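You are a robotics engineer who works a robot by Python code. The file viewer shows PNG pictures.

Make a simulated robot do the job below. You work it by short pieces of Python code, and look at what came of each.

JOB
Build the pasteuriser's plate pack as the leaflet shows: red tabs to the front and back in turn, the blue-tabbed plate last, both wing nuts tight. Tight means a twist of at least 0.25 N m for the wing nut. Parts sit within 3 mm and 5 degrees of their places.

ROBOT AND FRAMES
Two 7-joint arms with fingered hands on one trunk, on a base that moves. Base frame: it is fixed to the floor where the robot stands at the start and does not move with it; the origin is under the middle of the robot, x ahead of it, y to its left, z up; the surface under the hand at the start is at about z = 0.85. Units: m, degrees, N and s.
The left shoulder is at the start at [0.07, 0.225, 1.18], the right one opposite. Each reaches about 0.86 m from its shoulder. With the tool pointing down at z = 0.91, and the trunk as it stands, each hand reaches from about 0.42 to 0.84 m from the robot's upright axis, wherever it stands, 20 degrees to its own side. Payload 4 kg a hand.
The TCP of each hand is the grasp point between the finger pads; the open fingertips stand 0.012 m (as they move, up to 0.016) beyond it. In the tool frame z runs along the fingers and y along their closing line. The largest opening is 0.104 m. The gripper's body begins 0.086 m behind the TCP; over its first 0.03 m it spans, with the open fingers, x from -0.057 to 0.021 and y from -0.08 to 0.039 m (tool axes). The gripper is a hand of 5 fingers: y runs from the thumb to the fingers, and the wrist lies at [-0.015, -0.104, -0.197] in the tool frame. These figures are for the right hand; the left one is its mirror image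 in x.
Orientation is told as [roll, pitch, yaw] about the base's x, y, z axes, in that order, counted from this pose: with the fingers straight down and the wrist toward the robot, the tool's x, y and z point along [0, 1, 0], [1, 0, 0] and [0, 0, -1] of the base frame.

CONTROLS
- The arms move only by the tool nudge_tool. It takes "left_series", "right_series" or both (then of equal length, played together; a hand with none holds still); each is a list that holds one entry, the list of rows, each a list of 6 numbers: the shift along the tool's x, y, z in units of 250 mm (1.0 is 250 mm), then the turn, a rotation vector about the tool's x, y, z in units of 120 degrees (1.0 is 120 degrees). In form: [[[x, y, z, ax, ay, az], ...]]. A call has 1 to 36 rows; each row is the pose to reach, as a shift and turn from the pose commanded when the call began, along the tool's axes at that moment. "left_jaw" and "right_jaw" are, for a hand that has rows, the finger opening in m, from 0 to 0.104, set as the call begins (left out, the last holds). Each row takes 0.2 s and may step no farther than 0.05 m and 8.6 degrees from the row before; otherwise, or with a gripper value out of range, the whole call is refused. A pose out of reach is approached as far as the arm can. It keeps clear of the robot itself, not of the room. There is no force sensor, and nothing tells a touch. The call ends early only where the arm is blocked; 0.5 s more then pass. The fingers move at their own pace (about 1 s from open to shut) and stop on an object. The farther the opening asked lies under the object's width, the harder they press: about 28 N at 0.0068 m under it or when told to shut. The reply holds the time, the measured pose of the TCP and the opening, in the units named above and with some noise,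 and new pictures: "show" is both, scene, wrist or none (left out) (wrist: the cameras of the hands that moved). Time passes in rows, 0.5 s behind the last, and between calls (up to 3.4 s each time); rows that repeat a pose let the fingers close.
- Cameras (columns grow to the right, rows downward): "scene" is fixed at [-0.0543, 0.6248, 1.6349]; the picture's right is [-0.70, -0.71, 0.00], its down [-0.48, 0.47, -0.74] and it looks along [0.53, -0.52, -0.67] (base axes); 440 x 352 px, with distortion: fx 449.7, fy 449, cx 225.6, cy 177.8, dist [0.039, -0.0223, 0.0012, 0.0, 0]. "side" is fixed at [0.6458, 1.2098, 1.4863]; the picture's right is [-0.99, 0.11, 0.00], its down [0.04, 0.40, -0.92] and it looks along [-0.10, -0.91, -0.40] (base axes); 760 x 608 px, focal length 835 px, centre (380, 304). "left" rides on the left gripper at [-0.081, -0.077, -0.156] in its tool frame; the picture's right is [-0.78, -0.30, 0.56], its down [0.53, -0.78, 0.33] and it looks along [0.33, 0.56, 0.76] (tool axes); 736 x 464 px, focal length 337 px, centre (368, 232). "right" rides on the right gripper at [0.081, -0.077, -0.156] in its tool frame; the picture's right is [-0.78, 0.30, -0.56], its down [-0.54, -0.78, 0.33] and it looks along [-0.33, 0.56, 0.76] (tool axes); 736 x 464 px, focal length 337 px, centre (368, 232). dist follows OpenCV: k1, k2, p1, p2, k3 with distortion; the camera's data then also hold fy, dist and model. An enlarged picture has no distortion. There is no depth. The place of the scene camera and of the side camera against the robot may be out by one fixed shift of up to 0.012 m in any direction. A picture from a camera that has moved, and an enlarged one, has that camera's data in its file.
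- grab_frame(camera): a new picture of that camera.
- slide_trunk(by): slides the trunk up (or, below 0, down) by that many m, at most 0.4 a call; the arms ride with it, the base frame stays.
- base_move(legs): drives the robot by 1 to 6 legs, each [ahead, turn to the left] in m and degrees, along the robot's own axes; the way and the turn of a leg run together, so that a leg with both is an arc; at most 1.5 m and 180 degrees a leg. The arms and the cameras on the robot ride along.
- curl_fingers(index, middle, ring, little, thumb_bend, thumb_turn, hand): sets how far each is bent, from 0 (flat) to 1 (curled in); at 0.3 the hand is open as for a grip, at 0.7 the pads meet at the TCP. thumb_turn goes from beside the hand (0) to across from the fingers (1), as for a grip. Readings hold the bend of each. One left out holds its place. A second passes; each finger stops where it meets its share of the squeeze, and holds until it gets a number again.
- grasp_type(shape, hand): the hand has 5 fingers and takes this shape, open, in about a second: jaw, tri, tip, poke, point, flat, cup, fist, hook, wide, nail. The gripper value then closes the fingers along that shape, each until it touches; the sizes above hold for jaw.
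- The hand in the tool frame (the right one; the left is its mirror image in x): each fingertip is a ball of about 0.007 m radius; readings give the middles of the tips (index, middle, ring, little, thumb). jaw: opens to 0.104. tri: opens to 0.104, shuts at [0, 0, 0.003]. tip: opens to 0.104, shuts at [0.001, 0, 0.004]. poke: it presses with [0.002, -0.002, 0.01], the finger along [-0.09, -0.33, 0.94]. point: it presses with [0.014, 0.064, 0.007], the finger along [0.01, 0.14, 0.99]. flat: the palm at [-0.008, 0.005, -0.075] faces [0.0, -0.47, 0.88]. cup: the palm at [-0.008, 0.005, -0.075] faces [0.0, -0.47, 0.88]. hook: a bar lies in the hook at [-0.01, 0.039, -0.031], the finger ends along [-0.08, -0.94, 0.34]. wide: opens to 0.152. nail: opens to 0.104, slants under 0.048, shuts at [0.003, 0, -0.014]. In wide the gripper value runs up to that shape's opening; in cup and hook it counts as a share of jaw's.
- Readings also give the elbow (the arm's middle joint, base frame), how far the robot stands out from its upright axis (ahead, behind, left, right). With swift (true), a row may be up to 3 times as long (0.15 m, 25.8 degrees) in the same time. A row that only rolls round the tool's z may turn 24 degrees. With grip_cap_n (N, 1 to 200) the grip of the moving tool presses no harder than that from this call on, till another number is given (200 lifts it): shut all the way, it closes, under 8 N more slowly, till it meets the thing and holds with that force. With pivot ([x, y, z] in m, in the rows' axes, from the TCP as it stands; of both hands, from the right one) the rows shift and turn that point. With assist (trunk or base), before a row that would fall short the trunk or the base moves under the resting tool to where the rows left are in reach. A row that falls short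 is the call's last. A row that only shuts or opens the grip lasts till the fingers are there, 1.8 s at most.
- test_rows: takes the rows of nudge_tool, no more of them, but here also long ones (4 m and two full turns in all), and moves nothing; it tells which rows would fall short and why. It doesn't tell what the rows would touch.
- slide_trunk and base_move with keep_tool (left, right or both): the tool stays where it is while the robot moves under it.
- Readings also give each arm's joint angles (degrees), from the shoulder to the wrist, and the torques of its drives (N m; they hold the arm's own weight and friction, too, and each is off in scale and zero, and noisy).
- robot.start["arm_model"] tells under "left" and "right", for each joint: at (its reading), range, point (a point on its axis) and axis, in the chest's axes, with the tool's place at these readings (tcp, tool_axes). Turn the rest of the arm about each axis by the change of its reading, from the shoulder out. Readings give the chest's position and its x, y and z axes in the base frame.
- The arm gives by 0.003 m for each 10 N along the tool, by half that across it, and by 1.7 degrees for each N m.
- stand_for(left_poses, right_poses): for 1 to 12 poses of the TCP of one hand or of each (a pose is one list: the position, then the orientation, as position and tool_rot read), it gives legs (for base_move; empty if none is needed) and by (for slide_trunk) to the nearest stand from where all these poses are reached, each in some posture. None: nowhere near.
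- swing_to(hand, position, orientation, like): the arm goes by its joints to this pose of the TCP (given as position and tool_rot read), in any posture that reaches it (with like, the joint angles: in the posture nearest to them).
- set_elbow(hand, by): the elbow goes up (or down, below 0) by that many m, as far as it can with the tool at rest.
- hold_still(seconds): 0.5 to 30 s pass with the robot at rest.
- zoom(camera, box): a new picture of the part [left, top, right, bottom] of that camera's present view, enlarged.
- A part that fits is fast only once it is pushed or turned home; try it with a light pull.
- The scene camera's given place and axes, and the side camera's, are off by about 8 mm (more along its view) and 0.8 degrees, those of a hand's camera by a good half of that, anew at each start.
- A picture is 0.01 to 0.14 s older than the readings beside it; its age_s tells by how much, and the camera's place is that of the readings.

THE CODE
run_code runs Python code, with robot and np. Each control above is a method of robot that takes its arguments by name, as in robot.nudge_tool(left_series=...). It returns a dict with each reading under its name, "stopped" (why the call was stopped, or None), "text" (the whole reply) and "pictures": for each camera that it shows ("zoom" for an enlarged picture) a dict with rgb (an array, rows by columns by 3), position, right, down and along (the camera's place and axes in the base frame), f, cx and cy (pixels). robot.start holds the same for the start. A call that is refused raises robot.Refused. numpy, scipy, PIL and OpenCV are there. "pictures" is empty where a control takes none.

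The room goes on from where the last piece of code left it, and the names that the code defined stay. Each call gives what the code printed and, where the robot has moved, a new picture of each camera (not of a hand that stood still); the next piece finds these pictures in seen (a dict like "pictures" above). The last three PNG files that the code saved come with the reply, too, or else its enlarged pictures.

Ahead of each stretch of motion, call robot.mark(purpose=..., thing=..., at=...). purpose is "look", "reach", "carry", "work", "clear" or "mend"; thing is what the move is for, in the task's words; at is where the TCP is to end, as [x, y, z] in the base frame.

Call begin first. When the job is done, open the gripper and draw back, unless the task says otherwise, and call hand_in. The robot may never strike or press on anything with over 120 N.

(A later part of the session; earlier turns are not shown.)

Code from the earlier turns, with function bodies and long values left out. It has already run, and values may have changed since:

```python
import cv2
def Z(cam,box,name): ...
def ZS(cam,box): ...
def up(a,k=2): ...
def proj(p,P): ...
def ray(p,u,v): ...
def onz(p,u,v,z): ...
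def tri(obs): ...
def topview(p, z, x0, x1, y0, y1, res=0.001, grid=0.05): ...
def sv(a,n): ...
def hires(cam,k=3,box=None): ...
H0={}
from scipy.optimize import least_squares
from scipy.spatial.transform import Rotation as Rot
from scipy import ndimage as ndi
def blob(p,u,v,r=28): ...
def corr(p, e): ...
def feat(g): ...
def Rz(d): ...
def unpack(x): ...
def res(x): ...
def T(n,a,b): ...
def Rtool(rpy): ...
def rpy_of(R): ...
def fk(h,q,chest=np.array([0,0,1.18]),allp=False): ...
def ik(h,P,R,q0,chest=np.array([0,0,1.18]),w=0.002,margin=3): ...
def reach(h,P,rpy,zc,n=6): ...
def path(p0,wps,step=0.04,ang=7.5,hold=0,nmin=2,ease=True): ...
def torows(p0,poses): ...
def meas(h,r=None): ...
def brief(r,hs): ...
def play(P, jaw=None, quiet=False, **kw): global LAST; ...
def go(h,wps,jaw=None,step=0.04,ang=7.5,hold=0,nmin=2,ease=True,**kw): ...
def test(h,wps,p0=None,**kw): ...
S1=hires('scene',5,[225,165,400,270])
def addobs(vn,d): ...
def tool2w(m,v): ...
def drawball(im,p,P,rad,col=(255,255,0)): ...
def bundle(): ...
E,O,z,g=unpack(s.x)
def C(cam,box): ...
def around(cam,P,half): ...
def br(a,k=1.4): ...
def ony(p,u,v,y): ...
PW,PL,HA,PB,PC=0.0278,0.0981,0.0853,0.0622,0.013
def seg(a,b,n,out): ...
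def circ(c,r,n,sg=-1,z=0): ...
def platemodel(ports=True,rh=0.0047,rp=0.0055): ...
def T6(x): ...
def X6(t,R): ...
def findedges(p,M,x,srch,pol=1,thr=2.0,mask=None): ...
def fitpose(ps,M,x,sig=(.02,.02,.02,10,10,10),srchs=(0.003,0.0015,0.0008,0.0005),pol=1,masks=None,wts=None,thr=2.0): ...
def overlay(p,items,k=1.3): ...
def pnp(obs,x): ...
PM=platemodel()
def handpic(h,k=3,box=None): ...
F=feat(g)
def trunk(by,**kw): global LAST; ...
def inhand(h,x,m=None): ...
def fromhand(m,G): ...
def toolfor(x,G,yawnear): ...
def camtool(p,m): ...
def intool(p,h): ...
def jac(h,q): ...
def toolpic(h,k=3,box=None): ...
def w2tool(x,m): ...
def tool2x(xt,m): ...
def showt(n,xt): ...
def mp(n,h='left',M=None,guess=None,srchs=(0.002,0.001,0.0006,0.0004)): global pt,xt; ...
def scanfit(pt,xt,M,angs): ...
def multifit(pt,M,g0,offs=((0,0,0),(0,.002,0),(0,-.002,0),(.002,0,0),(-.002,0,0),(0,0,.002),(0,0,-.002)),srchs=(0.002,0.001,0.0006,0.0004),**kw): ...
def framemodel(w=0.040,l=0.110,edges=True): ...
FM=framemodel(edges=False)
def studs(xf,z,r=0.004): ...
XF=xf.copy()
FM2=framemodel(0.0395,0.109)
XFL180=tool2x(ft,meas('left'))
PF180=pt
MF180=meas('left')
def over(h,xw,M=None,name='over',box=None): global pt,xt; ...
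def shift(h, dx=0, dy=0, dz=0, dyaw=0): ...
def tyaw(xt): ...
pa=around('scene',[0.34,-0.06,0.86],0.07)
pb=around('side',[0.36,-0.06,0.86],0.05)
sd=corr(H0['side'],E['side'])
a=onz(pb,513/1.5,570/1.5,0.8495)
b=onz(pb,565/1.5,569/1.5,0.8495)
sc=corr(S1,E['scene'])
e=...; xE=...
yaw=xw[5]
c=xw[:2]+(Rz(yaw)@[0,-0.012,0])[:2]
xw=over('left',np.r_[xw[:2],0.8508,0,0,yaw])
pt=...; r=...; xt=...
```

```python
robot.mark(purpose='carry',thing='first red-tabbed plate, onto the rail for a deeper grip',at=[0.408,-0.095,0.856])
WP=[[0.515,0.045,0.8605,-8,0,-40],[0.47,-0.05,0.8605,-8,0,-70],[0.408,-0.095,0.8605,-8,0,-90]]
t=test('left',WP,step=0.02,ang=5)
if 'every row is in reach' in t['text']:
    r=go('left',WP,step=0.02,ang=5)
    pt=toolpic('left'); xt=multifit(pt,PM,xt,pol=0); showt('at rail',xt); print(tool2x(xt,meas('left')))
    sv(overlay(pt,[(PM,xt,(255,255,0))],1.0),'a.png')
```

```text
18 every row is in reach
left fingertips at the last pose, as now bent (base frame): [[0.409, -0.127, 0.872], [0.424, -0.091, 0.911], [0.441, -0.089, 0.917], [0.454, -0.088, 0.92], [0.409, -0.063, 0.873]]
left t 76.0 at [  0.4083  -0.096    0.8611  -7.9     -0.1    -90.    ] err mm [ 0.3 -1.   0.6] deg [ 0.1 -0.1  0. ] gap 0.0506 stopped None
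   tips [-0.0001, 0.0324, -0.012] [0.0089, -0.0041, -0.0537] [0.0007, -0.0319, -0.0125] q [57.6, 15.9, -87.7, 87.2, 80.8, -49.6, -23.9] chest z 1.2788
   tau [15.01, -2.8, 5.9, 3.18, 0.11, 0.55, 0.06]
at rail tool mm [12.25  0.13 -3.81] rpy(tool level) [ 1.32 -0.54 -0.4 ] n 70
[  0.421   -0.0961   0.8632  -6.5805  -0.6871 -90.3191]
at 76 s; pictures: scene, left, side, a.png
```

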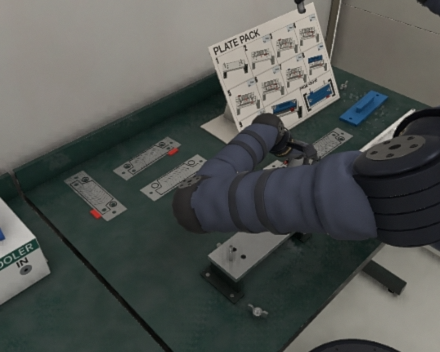

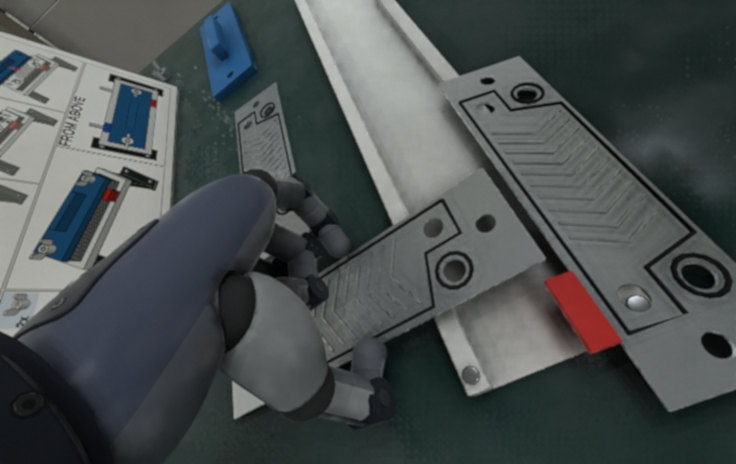

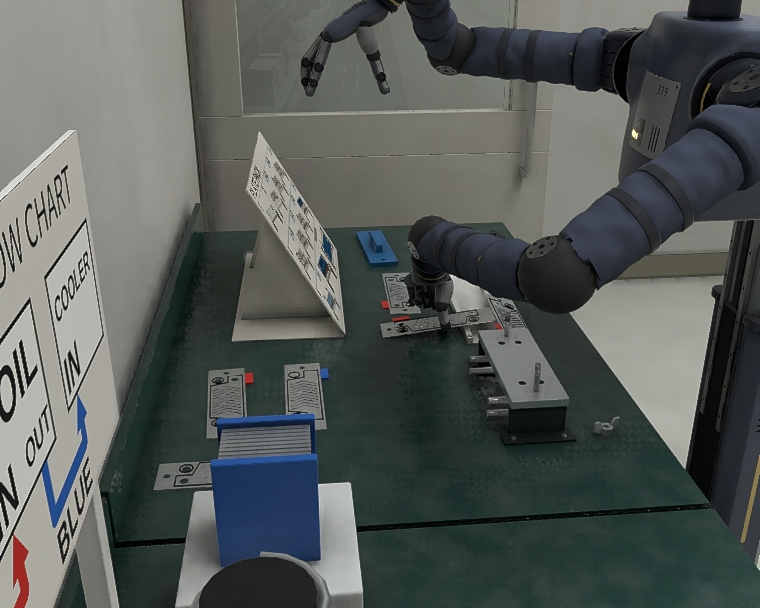

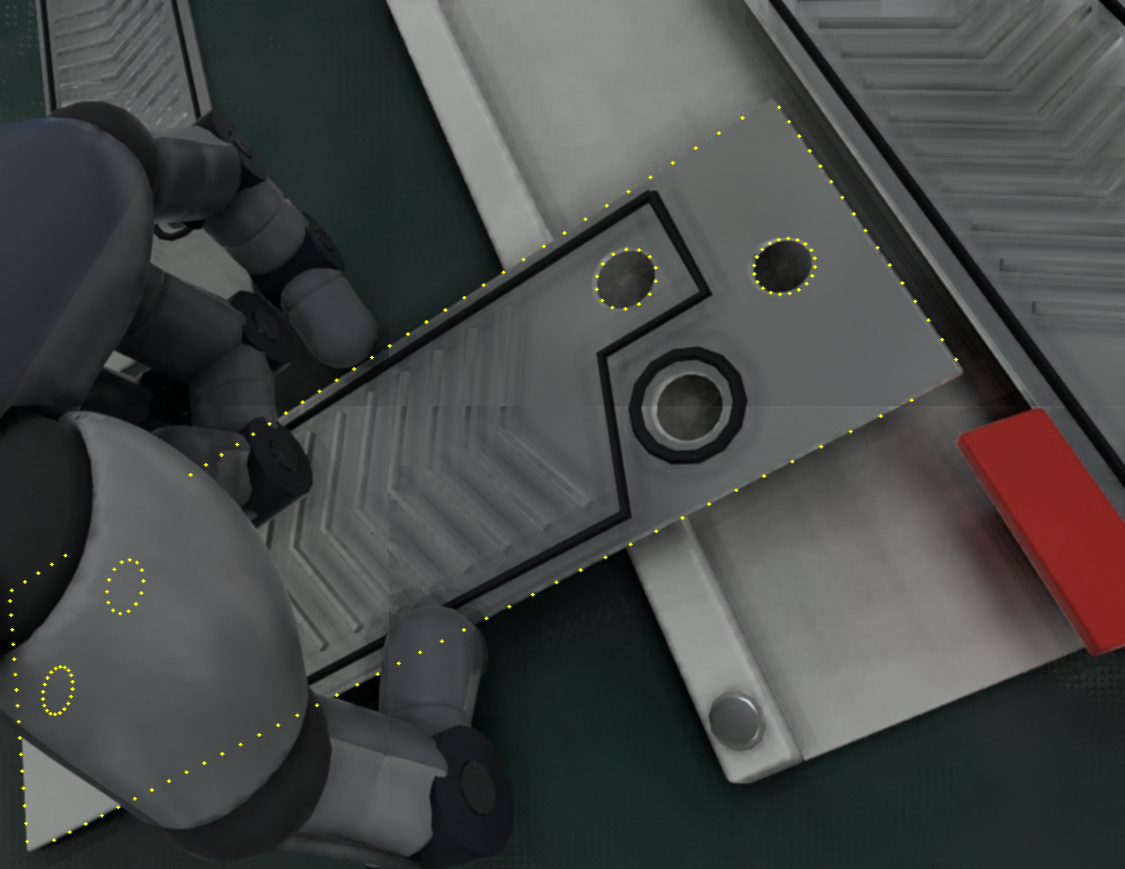

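```python
PE=corr(hires('left',3,[420,30,736,430]),E['left']); ME=meas('left'); PEt=intool(hires('left',3,[420,30,736,430]),'left')
r=go('left',[[0.408,-0.095,0.8560,-4.3,0,-90]],step=0.004)
robot.mark(purpose='reach',thing='first red-tabbed plate, deeper grip',at=[0.4205,-0.095,0.851])
r=go('left',[[0.410,-0.095,0.8555,-4.3,0,-90],[0.4205,-0.095,0.8535,-4.3,0,-90]],jaw=0.061,step=0.005,grip_cap_n=200)
pt=toolpic('left'); xt=multifit(pt,PM,w2tool(np.array([0.421,-0.096,0.859,-4.3,-0.5,-90.3]),meas('left')),pol=0); showt('on rail',xt); print(tool2x(xt,meas('left')))
sv(overlay(pt,[(PM,xt,(255,255,0))],1.0),'a.png')
```

```text
left t 76.8 at [  0.4066  -0.0954   0.8561  -4.3     -0.1    -89.9   ] err mm [-1.4 -0.4  0.1] deg [ 0.  -0.1  0.1] gap 0.0506 stopped None
   tips [-0.0001, 0.0324, -0.012] [0.0089, -0.0041, -0.0537] [0.0007, -0.0319, -0.0125] q [57.4, 16.6, -88.9, 89.7, 75.4, -47.7, -21.0] chest z 1.2788
   tau [13.48, -2.6, 5.39, 3.3, -0.01, 0.61, 0.05]
left t 78.0 at [  0.4201  -0.097    0.8557  -4.3      0.1    -90.    ] err mm [-0.4 -2.   2.2] deg [0.  0.1 0. ] gap 0.0609 stopped None
   tips [0.0, 0.0372, -0.0037] [0.0093, -0.0034, -0.0514] [0.0001, -0.0369, -0.0046] q [57.5, 15.6, -88.2, 86.4, 77.6, -48.0, -24.2] chest z 1.2789
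   tau [13.95, -2.62, 4.55, 2.05, -0.41, 0.34, -0.09]
on rail tool mm [ 0.12 -0.95 -4.71] rpy(tool level) [-0.2  -1.41 -0.63] n 73
[  0.4206  -0.0961   0.8604  -4.5027  -1.3523 -90.5267]
at 78 s; pictures: scene, left, side, a.png
```

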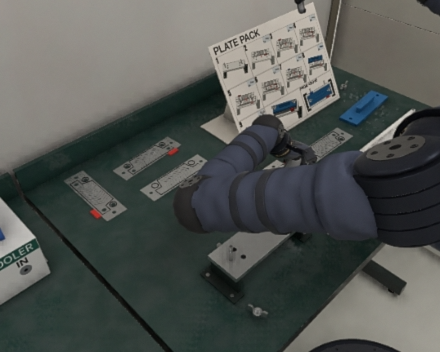

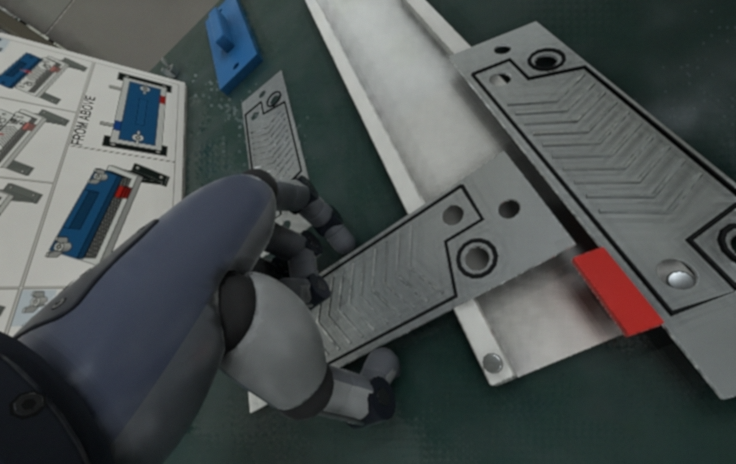

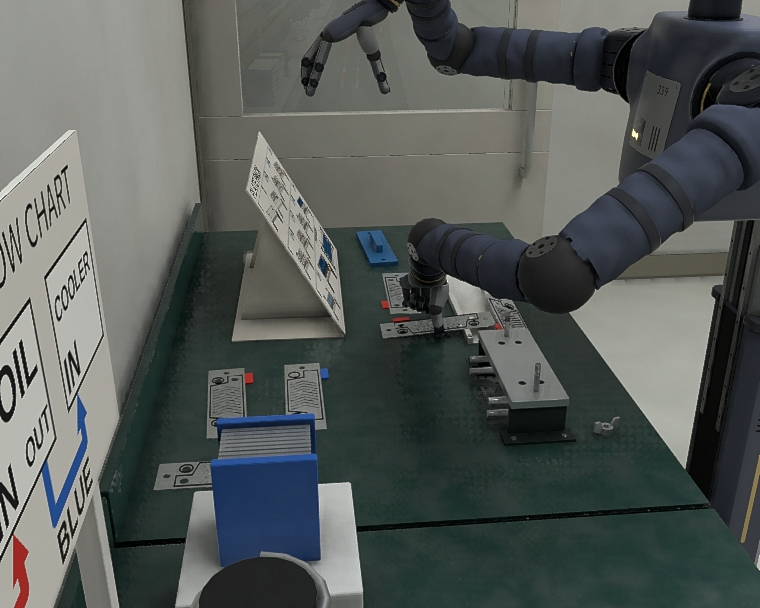

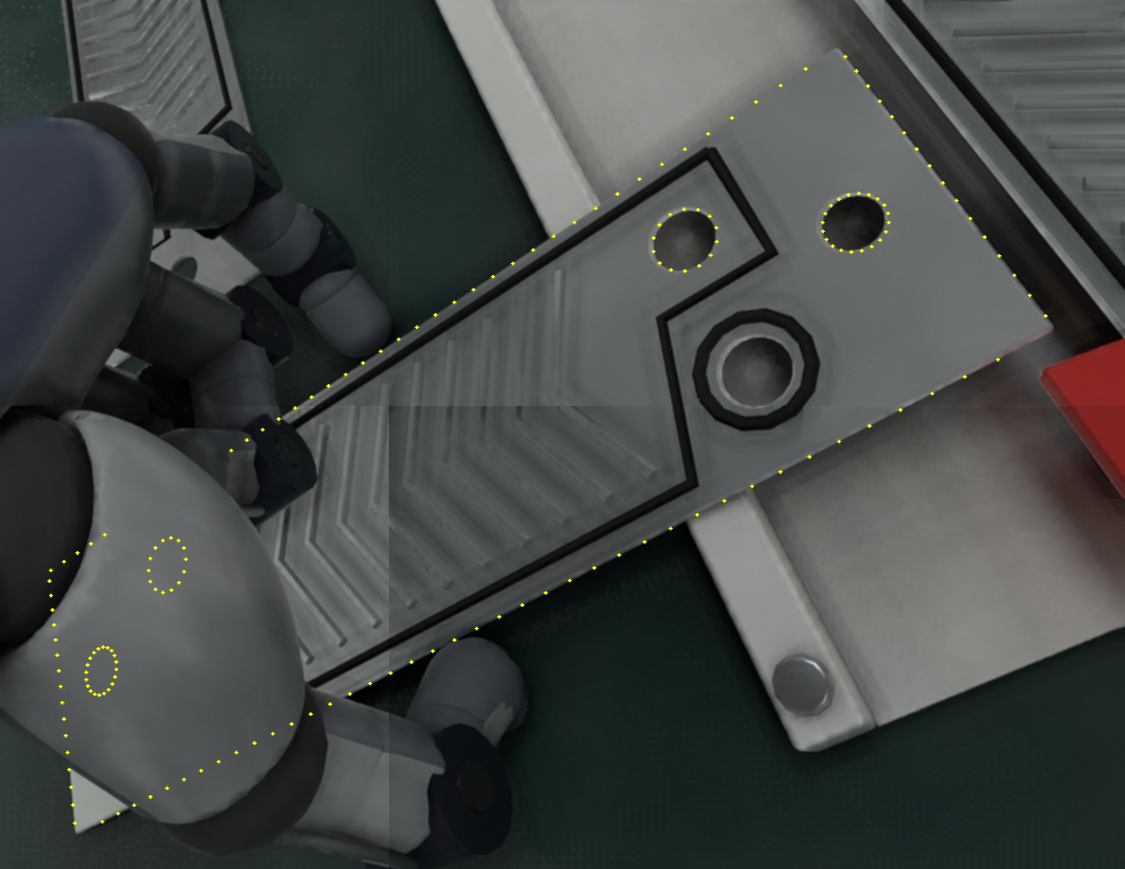

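```python
r=go('left',[[0.4205,-0.095,0.8510,-4.3,0,-90]],jaw=0.0,grip_cap_n=12,nmin=1,hold=2)
g0=xt.copy(); g0[2]-=0.003; pt=toolpic('left'); xt=multifit(pt,PM,g0,pol=0); showt('gripped',xt)
robot.mark(purpose='carry',thing='first red-tabbed plate, tab to the front',at=[0.336,0.145,0.91])
r=go('left',[[0.4215,-0.094,0.875,-2,0,-90]],step=0.007)
pt=toolpic('left'); xt=multifit(pt,PM,xt,pol=0); showt('lifted',xt); print(tool2x(xt,meas('left')))
sv(overlay(pt,[(PM,xt,(255,255,0))],1.0),'a.png')
```

```text
left t 79.1 at [  0.4205  -0.0948   0.8513  -4.4      0.     -90.    ] err mm [0.  0.2 0.3] deg [-0.1  0.   0. ] gap 0.0552 stopped None
   tips [-0.0002, 0.0319, -0.0093] [0.0089, -0.0031, -0.0524] [-0.0002, -0.0341, -0.0094] q [57.8, 15.6, -89.2, 85.9, 78.3, -47.0, -24.7] chest z 1.2795
   tau [14.33, -2.45, 5.68, 2.92, 0.06, 0.57, -0.02]
gripped tool mm [ 0.09 -0.7  -8.85] rpy(tool level) [-0.25 -1.27 -0.66] n 72
left t 80.6 at [  0.4221  -0.0939   0.8754  -2.1     -0.4    -90.    ] err mm [0.6 0.1 0.4] deg [-0.1 -0.4  0. ] gap 0.0546 stopped None
   tips [-0.0002, 0.0319, -0.0093] [0.009, -0.0027, -0.0585] [-0.0002, -0.0341, -0.0094] q [59.8, 17.2, -88.6, 90.8, 75.2, -47.9, -20.4] chest z 1.2795
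   tau [14.34, -2.61, 6.33, 3.12, -0.06, 0.77, 0.02]
lifted tool mm [ 0.39 -0.68 -9.1 ] rpy(tool level) [-0.62 -1.62 -0.22] n 76
[  0.4228  -0.0932   0.8845  -2.7172  -2.025  -90.1637]
at 81 s; pictures: scene, left, side, a.png
```

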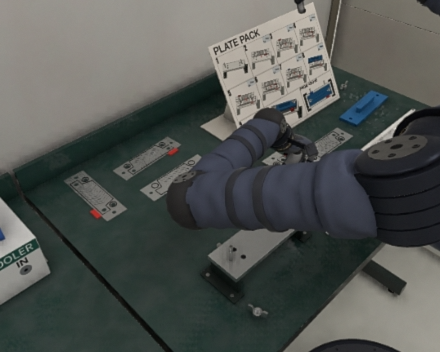

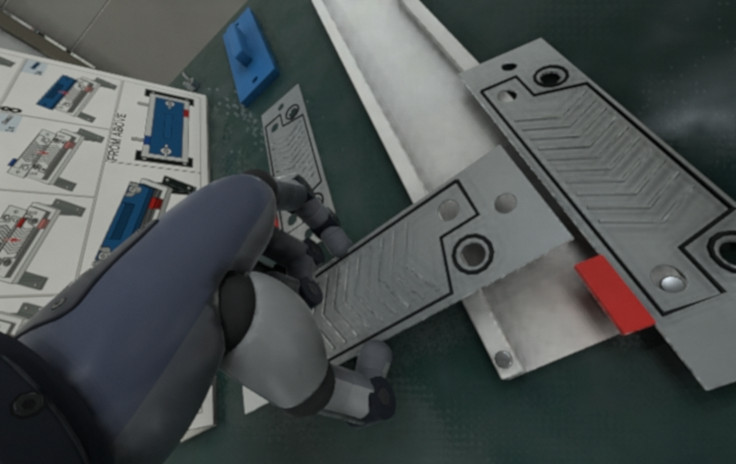

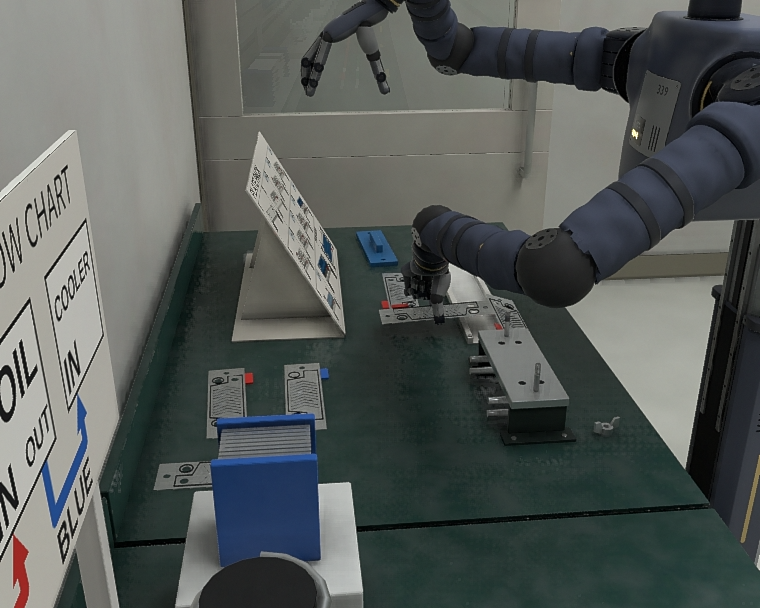

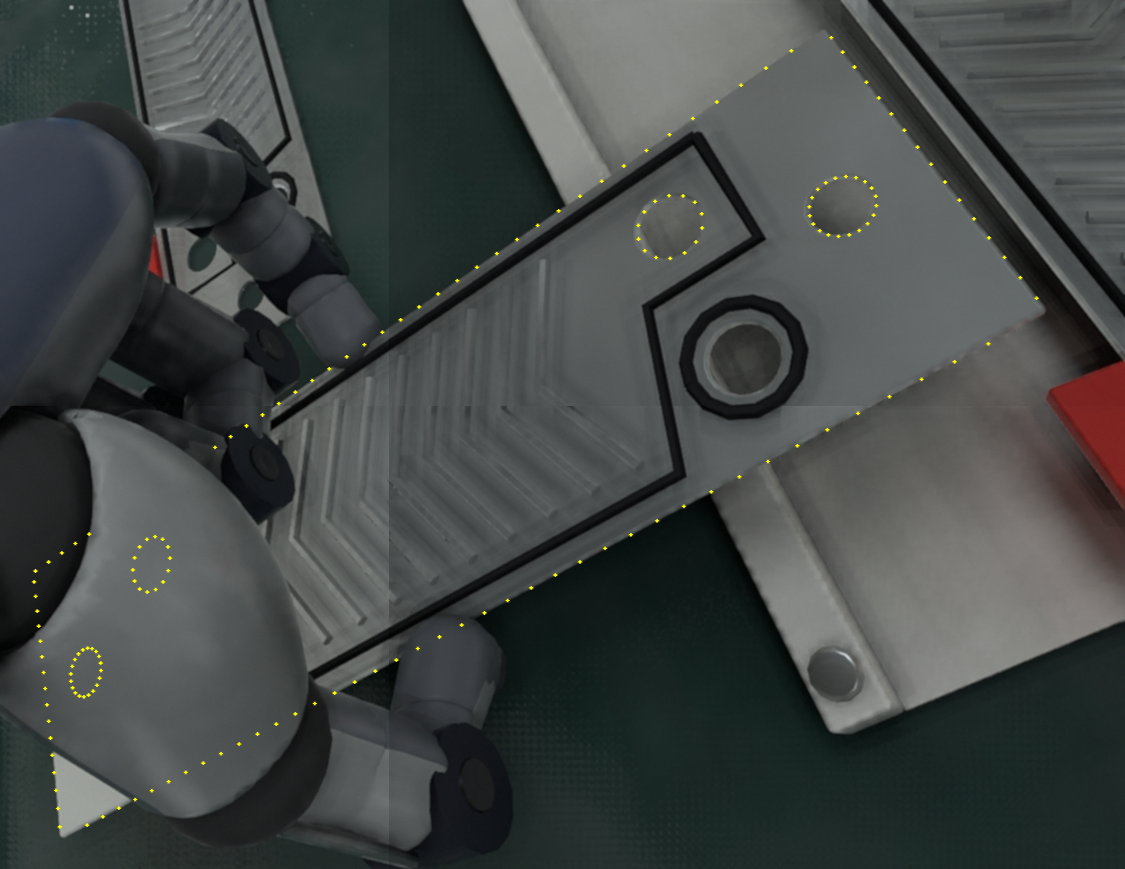

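```python
def level(xt):
    # the edge fit reads about -0.6 deg of pitch on a level plate
    t,R=T6(xt); return t,R@Rot.from_euler('y',0.0,degrees=True).as_matrix()
G=level(xt)
tg=toolfor([XFL180[0],XFL180[1],0.9625,0,0.6,180+XFL180[5]],G,-180); print(tg)
WP=[[0.425,-0.085,0.92,-1,0,-97],[0.41,-0.03,0.965,0,0,-125],[0.36,0.09,0.968,tg[3],tg[4],-165],tg]
t=test('left',WP,step=0.03,ang=6.5)
if 'every row is in reach' in t['text']:
    r=go('left',WP,step=0.03,ang=6.5)
    pt=toolpic('left',3,[225,100,736,464]); xt=multifit(pt,PM,xt,pol=0); showt('over',xt)
    ft=w2tool(XFL180,meas('left'))
    sv(overlay(pt,[(PM,xt,(255,255,0)),(FM2,ft,(0,255,255)),(studs(XF,0.0415,0.0028),ft,(255,0,0))],1.2),'a.png')
    p=around('side',[0.336,0.147,0.94],0.05); sv(up(p['rgb'],1.6),'b.png')
```

```text
[   0.3365    0.1452    0.9534    0.6266    2.2154 -179.844 ]
17 every row is in reach
left fingertips at the last pose, as now bent (base frame): [[0.304, 0.145, 0.961], [0.337, 0.137, 1.012], [0.338, 0.121, 1.019], [0.338, 0.109, 1.023], [0.37, 0.145, 0.963]]
left t 84.7 at [   0.3359    0.1461    0.9522    0.5       1.9    -179.8   ] err mm [-0.6  0.9 -1.2] deg [-0.1 -0.3  0. ] gap 0.0546 stopped None
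   tips [-0.0002, 0.0319, -0.0093] [0.009, -0.0027, -0.0585] [-0.0002, -0.0324, -0.009] q [69.3, 39.6, -87.9, 111.0, 104.6, -95.8, -107.6] chest z 1.2785
   tau [13.5, -0.59, 5.86, 1.75, 0.54, -0.38, 0.05]
over tool mm [ 0.51 -0.1  -8.71] rpy(tool level) [-1.3  -0.15 -0.48] n 70
at 85 s; pictures: scene, left, side, a.png, b.png
```

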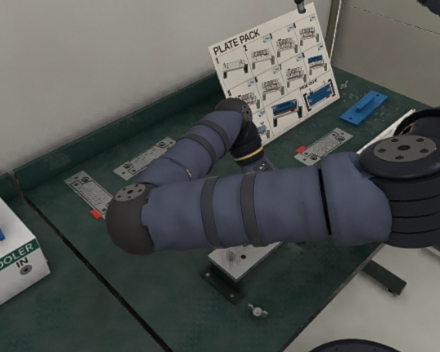

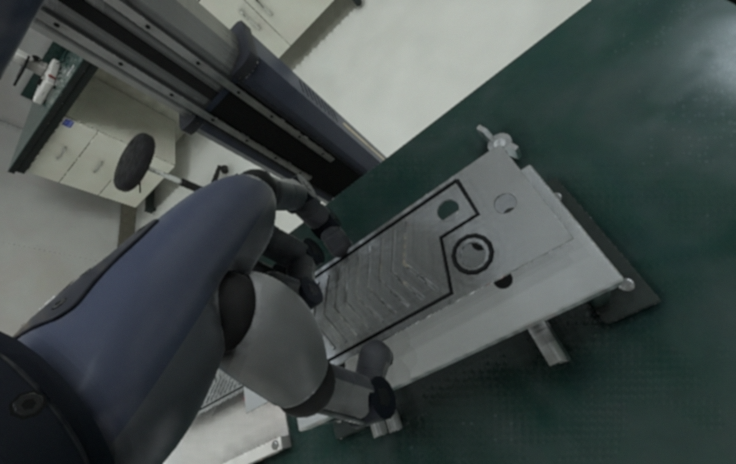

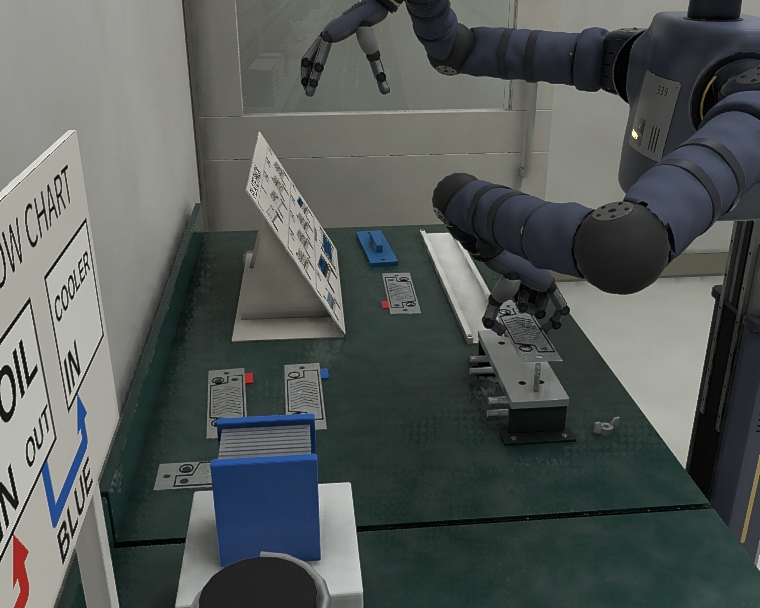

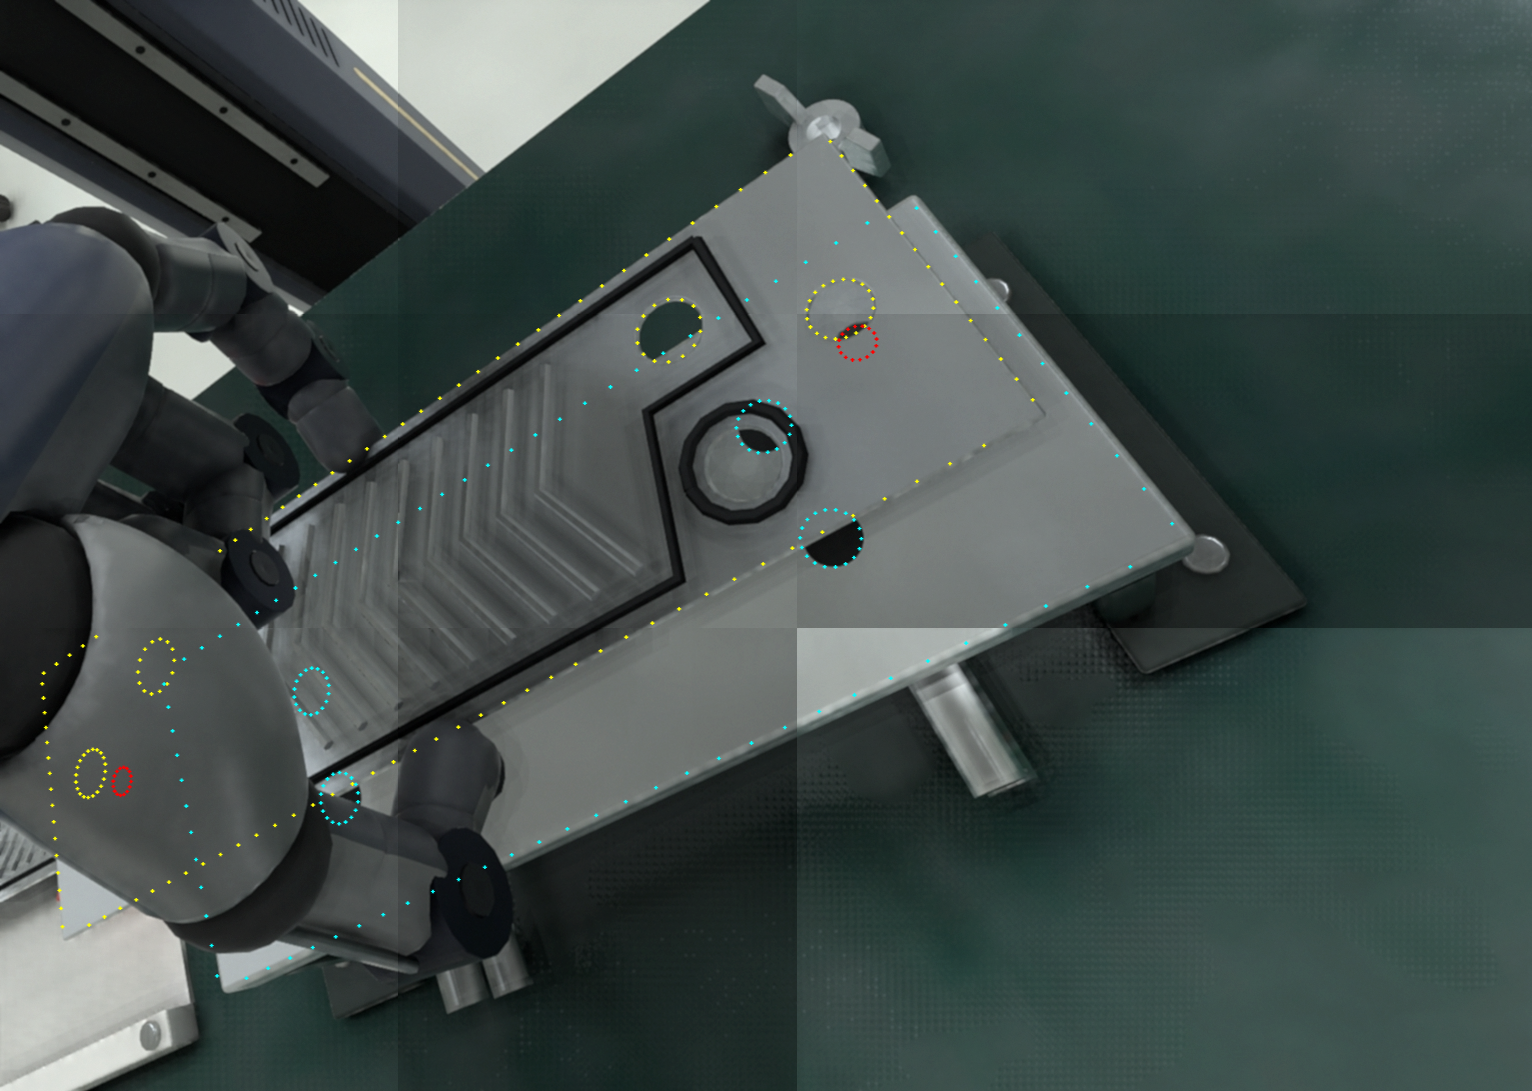

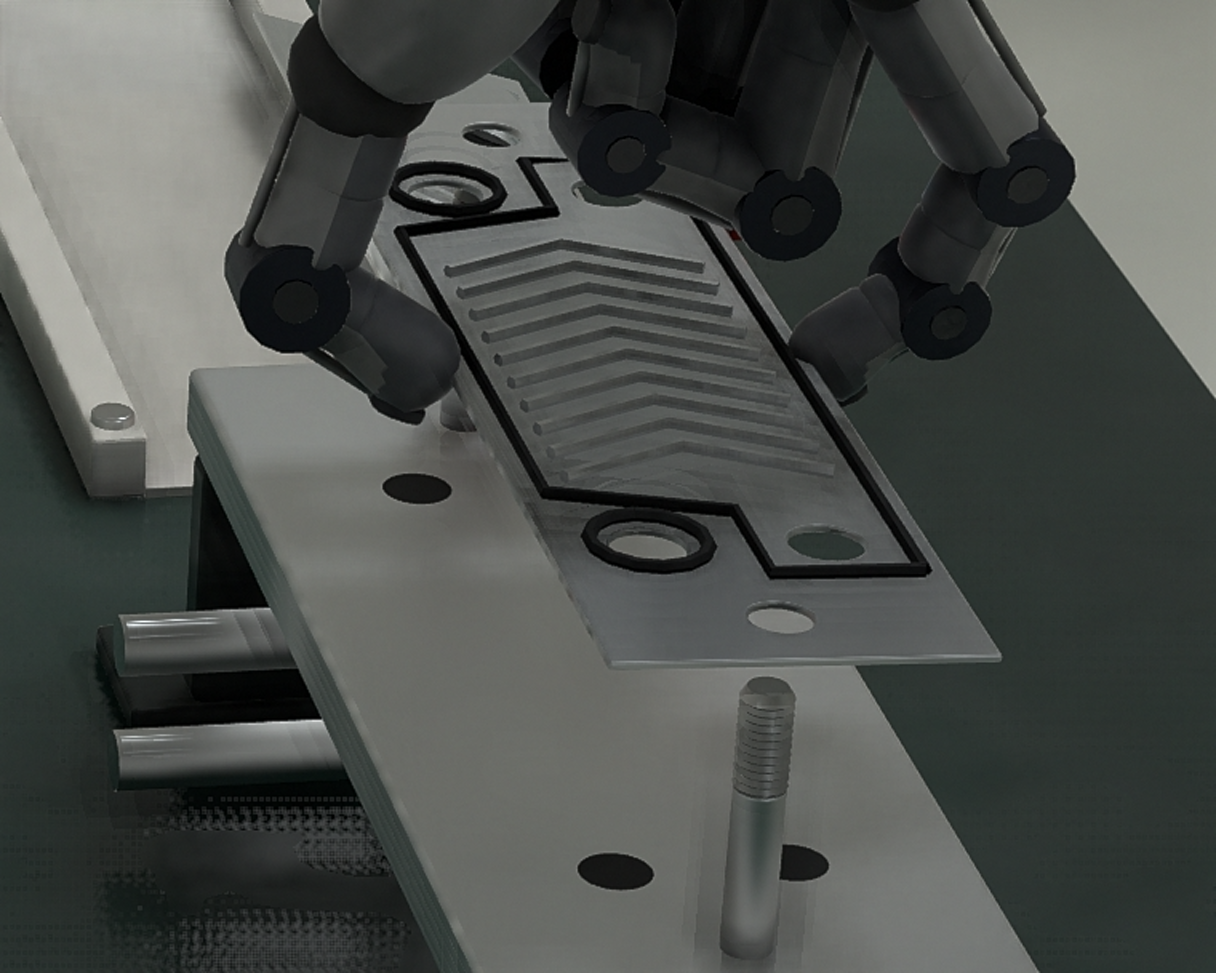

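```python
q=corr(H0['left'],E['left']); t_,R_=T6([0.5447,0.1374,0.8503,0,0,0.18])
for uv in [(524,708),(886,521),(934,565),(876,594),(912,658),(661,776),(601,728),(555,751),(604,770),(934,612),(968,612),(564,644),(498,678),(514,701),(580,665)]:
    print(uv,np.round(R_.T@(onz(q,*uv,0.8512)-t_)*1000,1))
def findlines(p,M,x,srch,mask=None,wd=0.001):
    t,R=T6(x); P=M[0]@R.T+t; u=proj(p,P); tg=proj(p,P+1e-4*M[1]@R.T)-u; tg/=np.linalg.norm(tg,axis=1)[:,None]+1e-12
    n=np.stack([-tg[:,1],tg[:,0]],1)
    if 'g' not in p: p['g']=cv2.GaussianBlur(p['rgb'].astype(np.float32).mean(2),(0,0),1.0)
    G=p['g']; dep=(P-p['position'])@p['along']; out=[]
    for i in range(len(P)):
        w=wd*p['f']/dep[i]; S=max(3,srch*p['f']/dep[i]); ss=np.arange(-S-3*w,S+3*w+.01,0.5); pts=u[i]+np.outer(ss,n[i])
        if pts.min()<4 or pts[:,0].max()>G.shape[1]-4 or pts[:,1].max()>G.shape[0]-4: continue
        pr=np.mean([ndi.map_coordinates(G,[pts[:,1]-.5+k*tg[i,1],pts[:,0]-.5+k*tg[i,0]],order=1) for k in(-1.5,0,1.5)],0)
        sm=ndi.gaussian_filter1d(pr,max(w,1)); ok=np.abs(ss)<=S; j=np.where(ok)[0][np.argmin(sm[ok])]; k=max(2,int(round(4*w)))
        if j-k<0 or j+k>=len(pr): continue
        side=min(pr[j-k],pr[j+k])
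        if side<1.7*pr[j]+5 or abs(ss[j])>S-0.6: continue
        h=(side+pr[j])/2; a=j; b=j
        while a>j-k and pr[a]<h: a-=1
        while b<j+k and pr[b]<h: b+=1
        sa=np.interp(h,[pr[a+1],pr[a]],[ss[a+1],ss[a]]); sb=np.interp(h,[pr[b-1],pr[b]],[ss[b-1],ss[b]])
        out.append((i,u[i]+(sa+sb)/2*n[i],n[i],dep[i]/p['f']))
    return out
```

```text
(524, 708) [23.5 72.7  0.9]
(886, 521) [ 23.9 -73.8   0.9]
(934, 565) [  1.7 -74.    0.9]
(876, 594) [  1.5 -53.6   0.9]
(912, 658) [-24.1 -47.    0.9]
(661, 776) [-24.3  45.6   0.9]
(601, 728) [ 2.1 52.7  0.9]
(555, 751) [ 1.9 72.6  0.9]
(604, 770) [-13.2  61.4   0.9]
(934, 612) [-13.1 -62.7   0.9]
(968, 612) [-18.1 -70.3   0.9]
(564, 644) [39.8 44.2  0.9]
(498, 678) [40.2 74.3  0.9]
(514, 701) [28.1 74.4  0.9]
(580, 665) [28.8 44.3  0.9]
at 85 s; pictures: none, as the robot has not moved
```

```python
def gasket():
    z=0.0009; V=[(23.9,73.3),(23.9,-73.3),(1.8,-73.3),(1.8,-53.2),(-24.1,-46.3),(-24.1,46.3),(1.8,53.2),(1.8,73.3)]; V=[np.array([a/1000,b/1000,z]) for a,b in V]; M=[]
    for a,b in zip(V,V[1:]+V[:1]):
        L=np.linalg.norm(b-a); d=(b-a)/L; M+=seg(a+d*0.002,b-d*0.002,max(5,int(L/0.005)),(0,0,1))
    M+=circ((-PC,PB),0.0088,20,1,z)+circ((-PC,-PB),0.0088,20,1,z)
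    return [np.array(a) for a in zip(*M)]
GM=gasket()
def movecam(p,d):
    # d: shift and rotation vector (deg) in the base frame about the point 0.18 m along the view
    q=dict(p); R=Rot.from_rotvec(np.radians(d[3:])).as_matrix(); c=p['position']+0.18*p['along']
    q['position']=c+R@(p['position']-c)+d[:3]
    for k in('right','down','along'): q[k]=R@p[k]
    return q
def worldcam(pt,m):
    q=dict(pt); R=Rtool(m[3:]); q['position']=m[:3]+R@pt['position']
    for k in('right','down','along'): q[k]=R@pt[k]
    return q
def prep(p):
    if 'g' not in p: p['g']=cv2.GaussianBlur(p['rgb'].astype(np.float32).mean(2),(0,0),1.0)
def joint(ph,fixed,x,held,static,d0=None,srchs=(0.0025,0.0012,0.0007,0.0004),sig=(.01,.01,.01,5,5,5),dsig=(.002,.002,.002,.25,.25,.25)):
    # held: [(model,kind)], static: [(model,kind,pose)], kind: 1/0 edge polarity, 'L' dark line
    prep(ph); [prep(p) for p in fixed]
    y=np.r_[x,np.zeros(6) if d0 is None else d0]; yp=y.copy(); yp[6:]=0; sg=np.r_[sig,dsig]
    def det(p,M,k,xx,s):
        e=findlines(p,M,xx,s) if k=='L' else findedges(p,M,xx,s,k,1.5)
        return [np.array(a) for a in zip(*e)] if e else None
    for s_ in srchs:
        c=movecam(ph,y[6:]); terms=[]
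        for i,p in enumerate([c]+fixed):
            for M,k in held: terms.append((i,M,None,det(p,M,k,y[:6],s_)))
        for M,k,xs in static: terms.append((0,M,xs,det(c,M,k,xs,s_)))
        terms=[t for t in terms if t[3] is not None]
        def f(v,parts=False):
            cs=[movecam(ph,v[6:])]+fixed; r=[]
            for i,M,xs,a in terms:
                t,R=T6(v[:6] if xs is None else xs)
                r.append(((proj(cs[i],M[0][a[0]]@R.T+t)-a[1])*a[2]).sum(1)*a[3]/(s_/4))
            if parts: return [(t[0],'held' if t[2] is None else 'static',int((abs(q)<1.2).sum()),len(q)) for t,q in zip(terms,r)]
            r=np.concatenate(r); return np.r_[np.sign(r)*np.sqrt(np.log1p(r*r)),(v-yp)/sg]
        s=least_squares(f,y,x_scale=[.001]*3+[.5]*3+[.001]*3+[.2]*3); y=s.x
    joint.parts=f(y,True); joint.n=sum(p[2] for p in joint.parts); joint.sd=np.sqrt(np.diag(np.linalg.inv(s.jac.T@s.jac)))
    return y[:6],y[6:]
def holes(x):
    t,R=T6(x); tf,Rf=T6(XF); P=sorted([t+R@np.array([0,s*HA,0]) for s in(1,-1)],key=lambda p:-p[1])
    return [np.round((p-(tf+Rf@np.array([0,s*HA,0.0415])))*1000,2) for p,s in zip(P,(1,-1))]
FE=[a[72:] for a in FM2]
ph=worldcam(pt,meas('left')); ps=around('side',[0.336,0.147,0.94],0.05)
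d0=np.r_[XF[:3]-XFL180[:3],0,0,0]; x=tool2x(xt,meas('left')); x[:3]+=d0[:3]
for fx in ([],[ps]):
    xj,dj=joint(ph,fx,x,[(PM,0),(GM,'L')],[(FM,1,XF),(FE,0,XF)],d0); print(xj,dj,joint.parts,'\n holes',holes(xj))
c=movecam(ph,dj)
sv(overlay(c,[(PM,xj,(255,255,0)),(GM,xj,(0,255,0)),(FM2,XF,(0,255,255)),(studs(XF,0.0415,0.0028),XF,(255,0,0))],1.2),'a.png')
sv(up(overlay(ps,[(PM,xj,(255,255,0)),(GM,xj,(0,255,0)),(FM2,XF,(0,255,255)),(studs(XF,0.0415,0.0028),XF,(255,0,0))],1.2),1.6),'b.png')
```

```text
[  0.334    0.1478   0.9591  -0.1441   1.2621 179.7714] [-0.0016  0.0022 -0.0018 -0.6815  0.2909  0.0291] [(0, 'held', 67, 108), (0, 'held', 35, 59), (0, 'static', 10, 31), (0, 'static', 36, 44)] 
 holes [array([-1.97,  0.23,  8.4 ]), array([-2.36,  0.23,  7.98])]
[  0.3344   0.1469   0.9609  -0.6375   1.342  179.7892] [-0.0015  0.0012 -0.0001  0.0014  0.2066 -0.0607] [(0, 'held', 56, 109), (0, 'held', 48, 59), (1, 'held', 84, 154), (1, 'held', 64, 92), (0, 'static', 4, 25), (0, 'static', 37, 47)] 
 holes [array([-1.66, -0.73, 10.89]), array([-1.96, -0.72,  9.01])]
at 85 s; pictures: a.png, b.png
```

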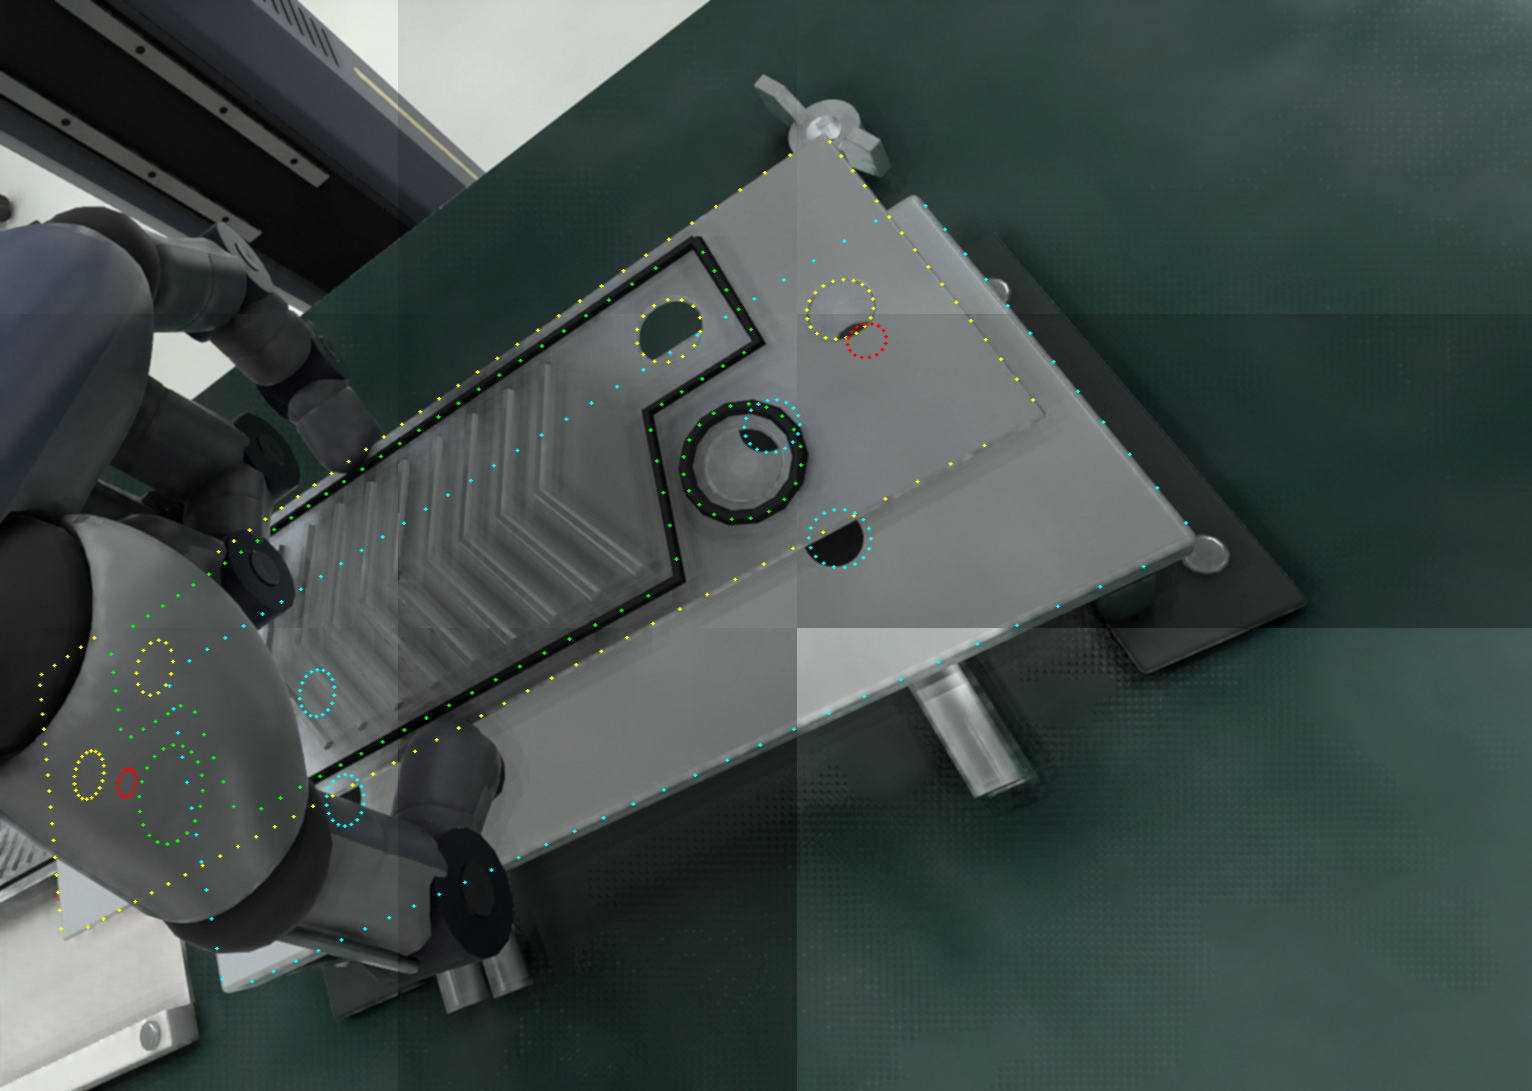

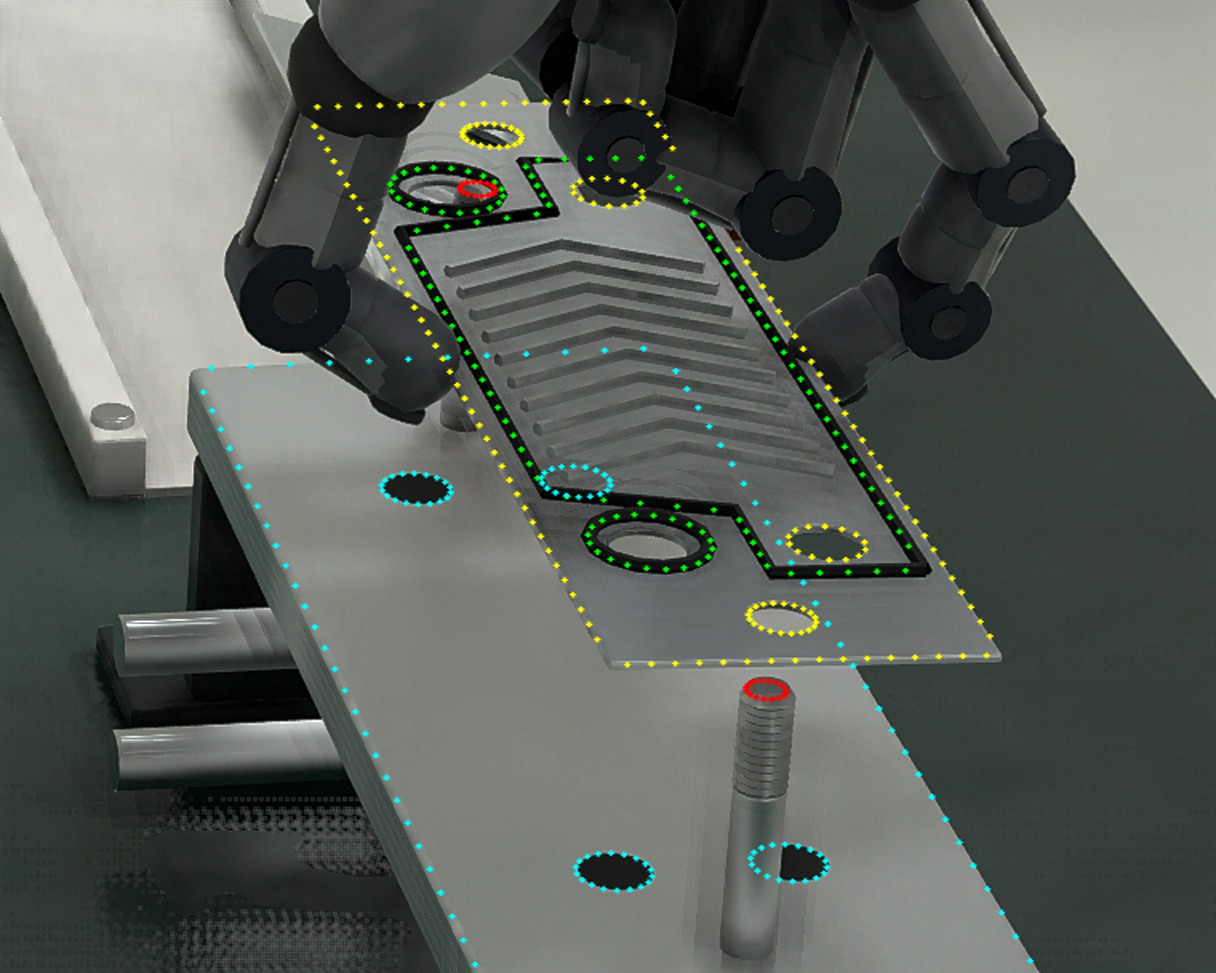

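```python
f0=w2tool(XFL180,MF180); t_,R_=T6(f0)
ed=findedges(PF180,FE,f0,0.003,1,3); L={}
for i,u,n,s_ in ed:
    d=R_.T@ray(PF180,*u); o=R_.T@(PF180['position']-t_); P=o-d*o[2]/d[2]; k=tuple(FE[2][i][:2]); L.setdefault(k,[]).append(P@FE[2][i])
for k in L: print(k,len(L[k]),np.round(np.percentile(L[k],[20,50,80])*1000,2))
wb,wf,ll,lr=[np.median(L[k]) for k in[(1,0),(-1,0),(0,1),(0,-1)]]
def FEmodel(wb,wf,ll,lr):
    M=seg((wb,-.105,0),(wb,.105,0),30,(1,0,0))+seg((-wf,-.105,0),(-wf,.105,0),30,(-1,0,0))+seg((-.037,ll,0),(.037,ll,0),16,(0,1,0))+seg((-.037,-lr,0),(.037,-lr,0),16,(0,-1,0))
    return [np.array(a) for a in zip(*M)]
FEL=FEmodel(wb,wf,ll,lr)
xj,dj=joint(ph,[ps],x,[(PM,0),(GM,'L')],[(FM,1,XF),(FEL,1,XF)],d0); print(xj,dj,joint.parts,'\n holes',holes(xj))
c=movecam(ph,dj)
sv(overlay(c,[(PM,xj,(255,255,0)),(GM,xj,(0,255,0)),(FM,XF,(0,255,255)),(FEL,XF,(0,255,255)),(studs(XF,0.0415,0.0028),XF,(255,0,0))],1.2)[100:,:1400],'a.png')
```

```text
(np.float64(1.0), np.float64(0.0)) 30 [40.31 40.34 41.57]
(np.float64(-1.0), np.float64(0.0)) 19 [39.5  39.71 39.83]
(np.float64(0.0), np.float64(1.0)) 12 [110.35 110.37 110.37]
(np.float64(0.0), np.float64(-1.0)) 8 [109.17 109.2  109.27]
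[  0.3347   0.148    0.9615  -0.677    1.4584 179.7598] [-0.0008  0.0024  0.0009  0.0336 -0.1741 -0.0688] [(0, 'held', 71, 106), (0, 'held', 35, 61), (1, 'held', 87, 153), (1, 'held', 64, 93), (0, 'static', 10, 33), (0, 'static', 39, 45)] 
 holes [array([-1.25,  0.45, 11.58]), array([-1.63,  0.47,  9.57])]
at 85 s; pictures: a.png
```

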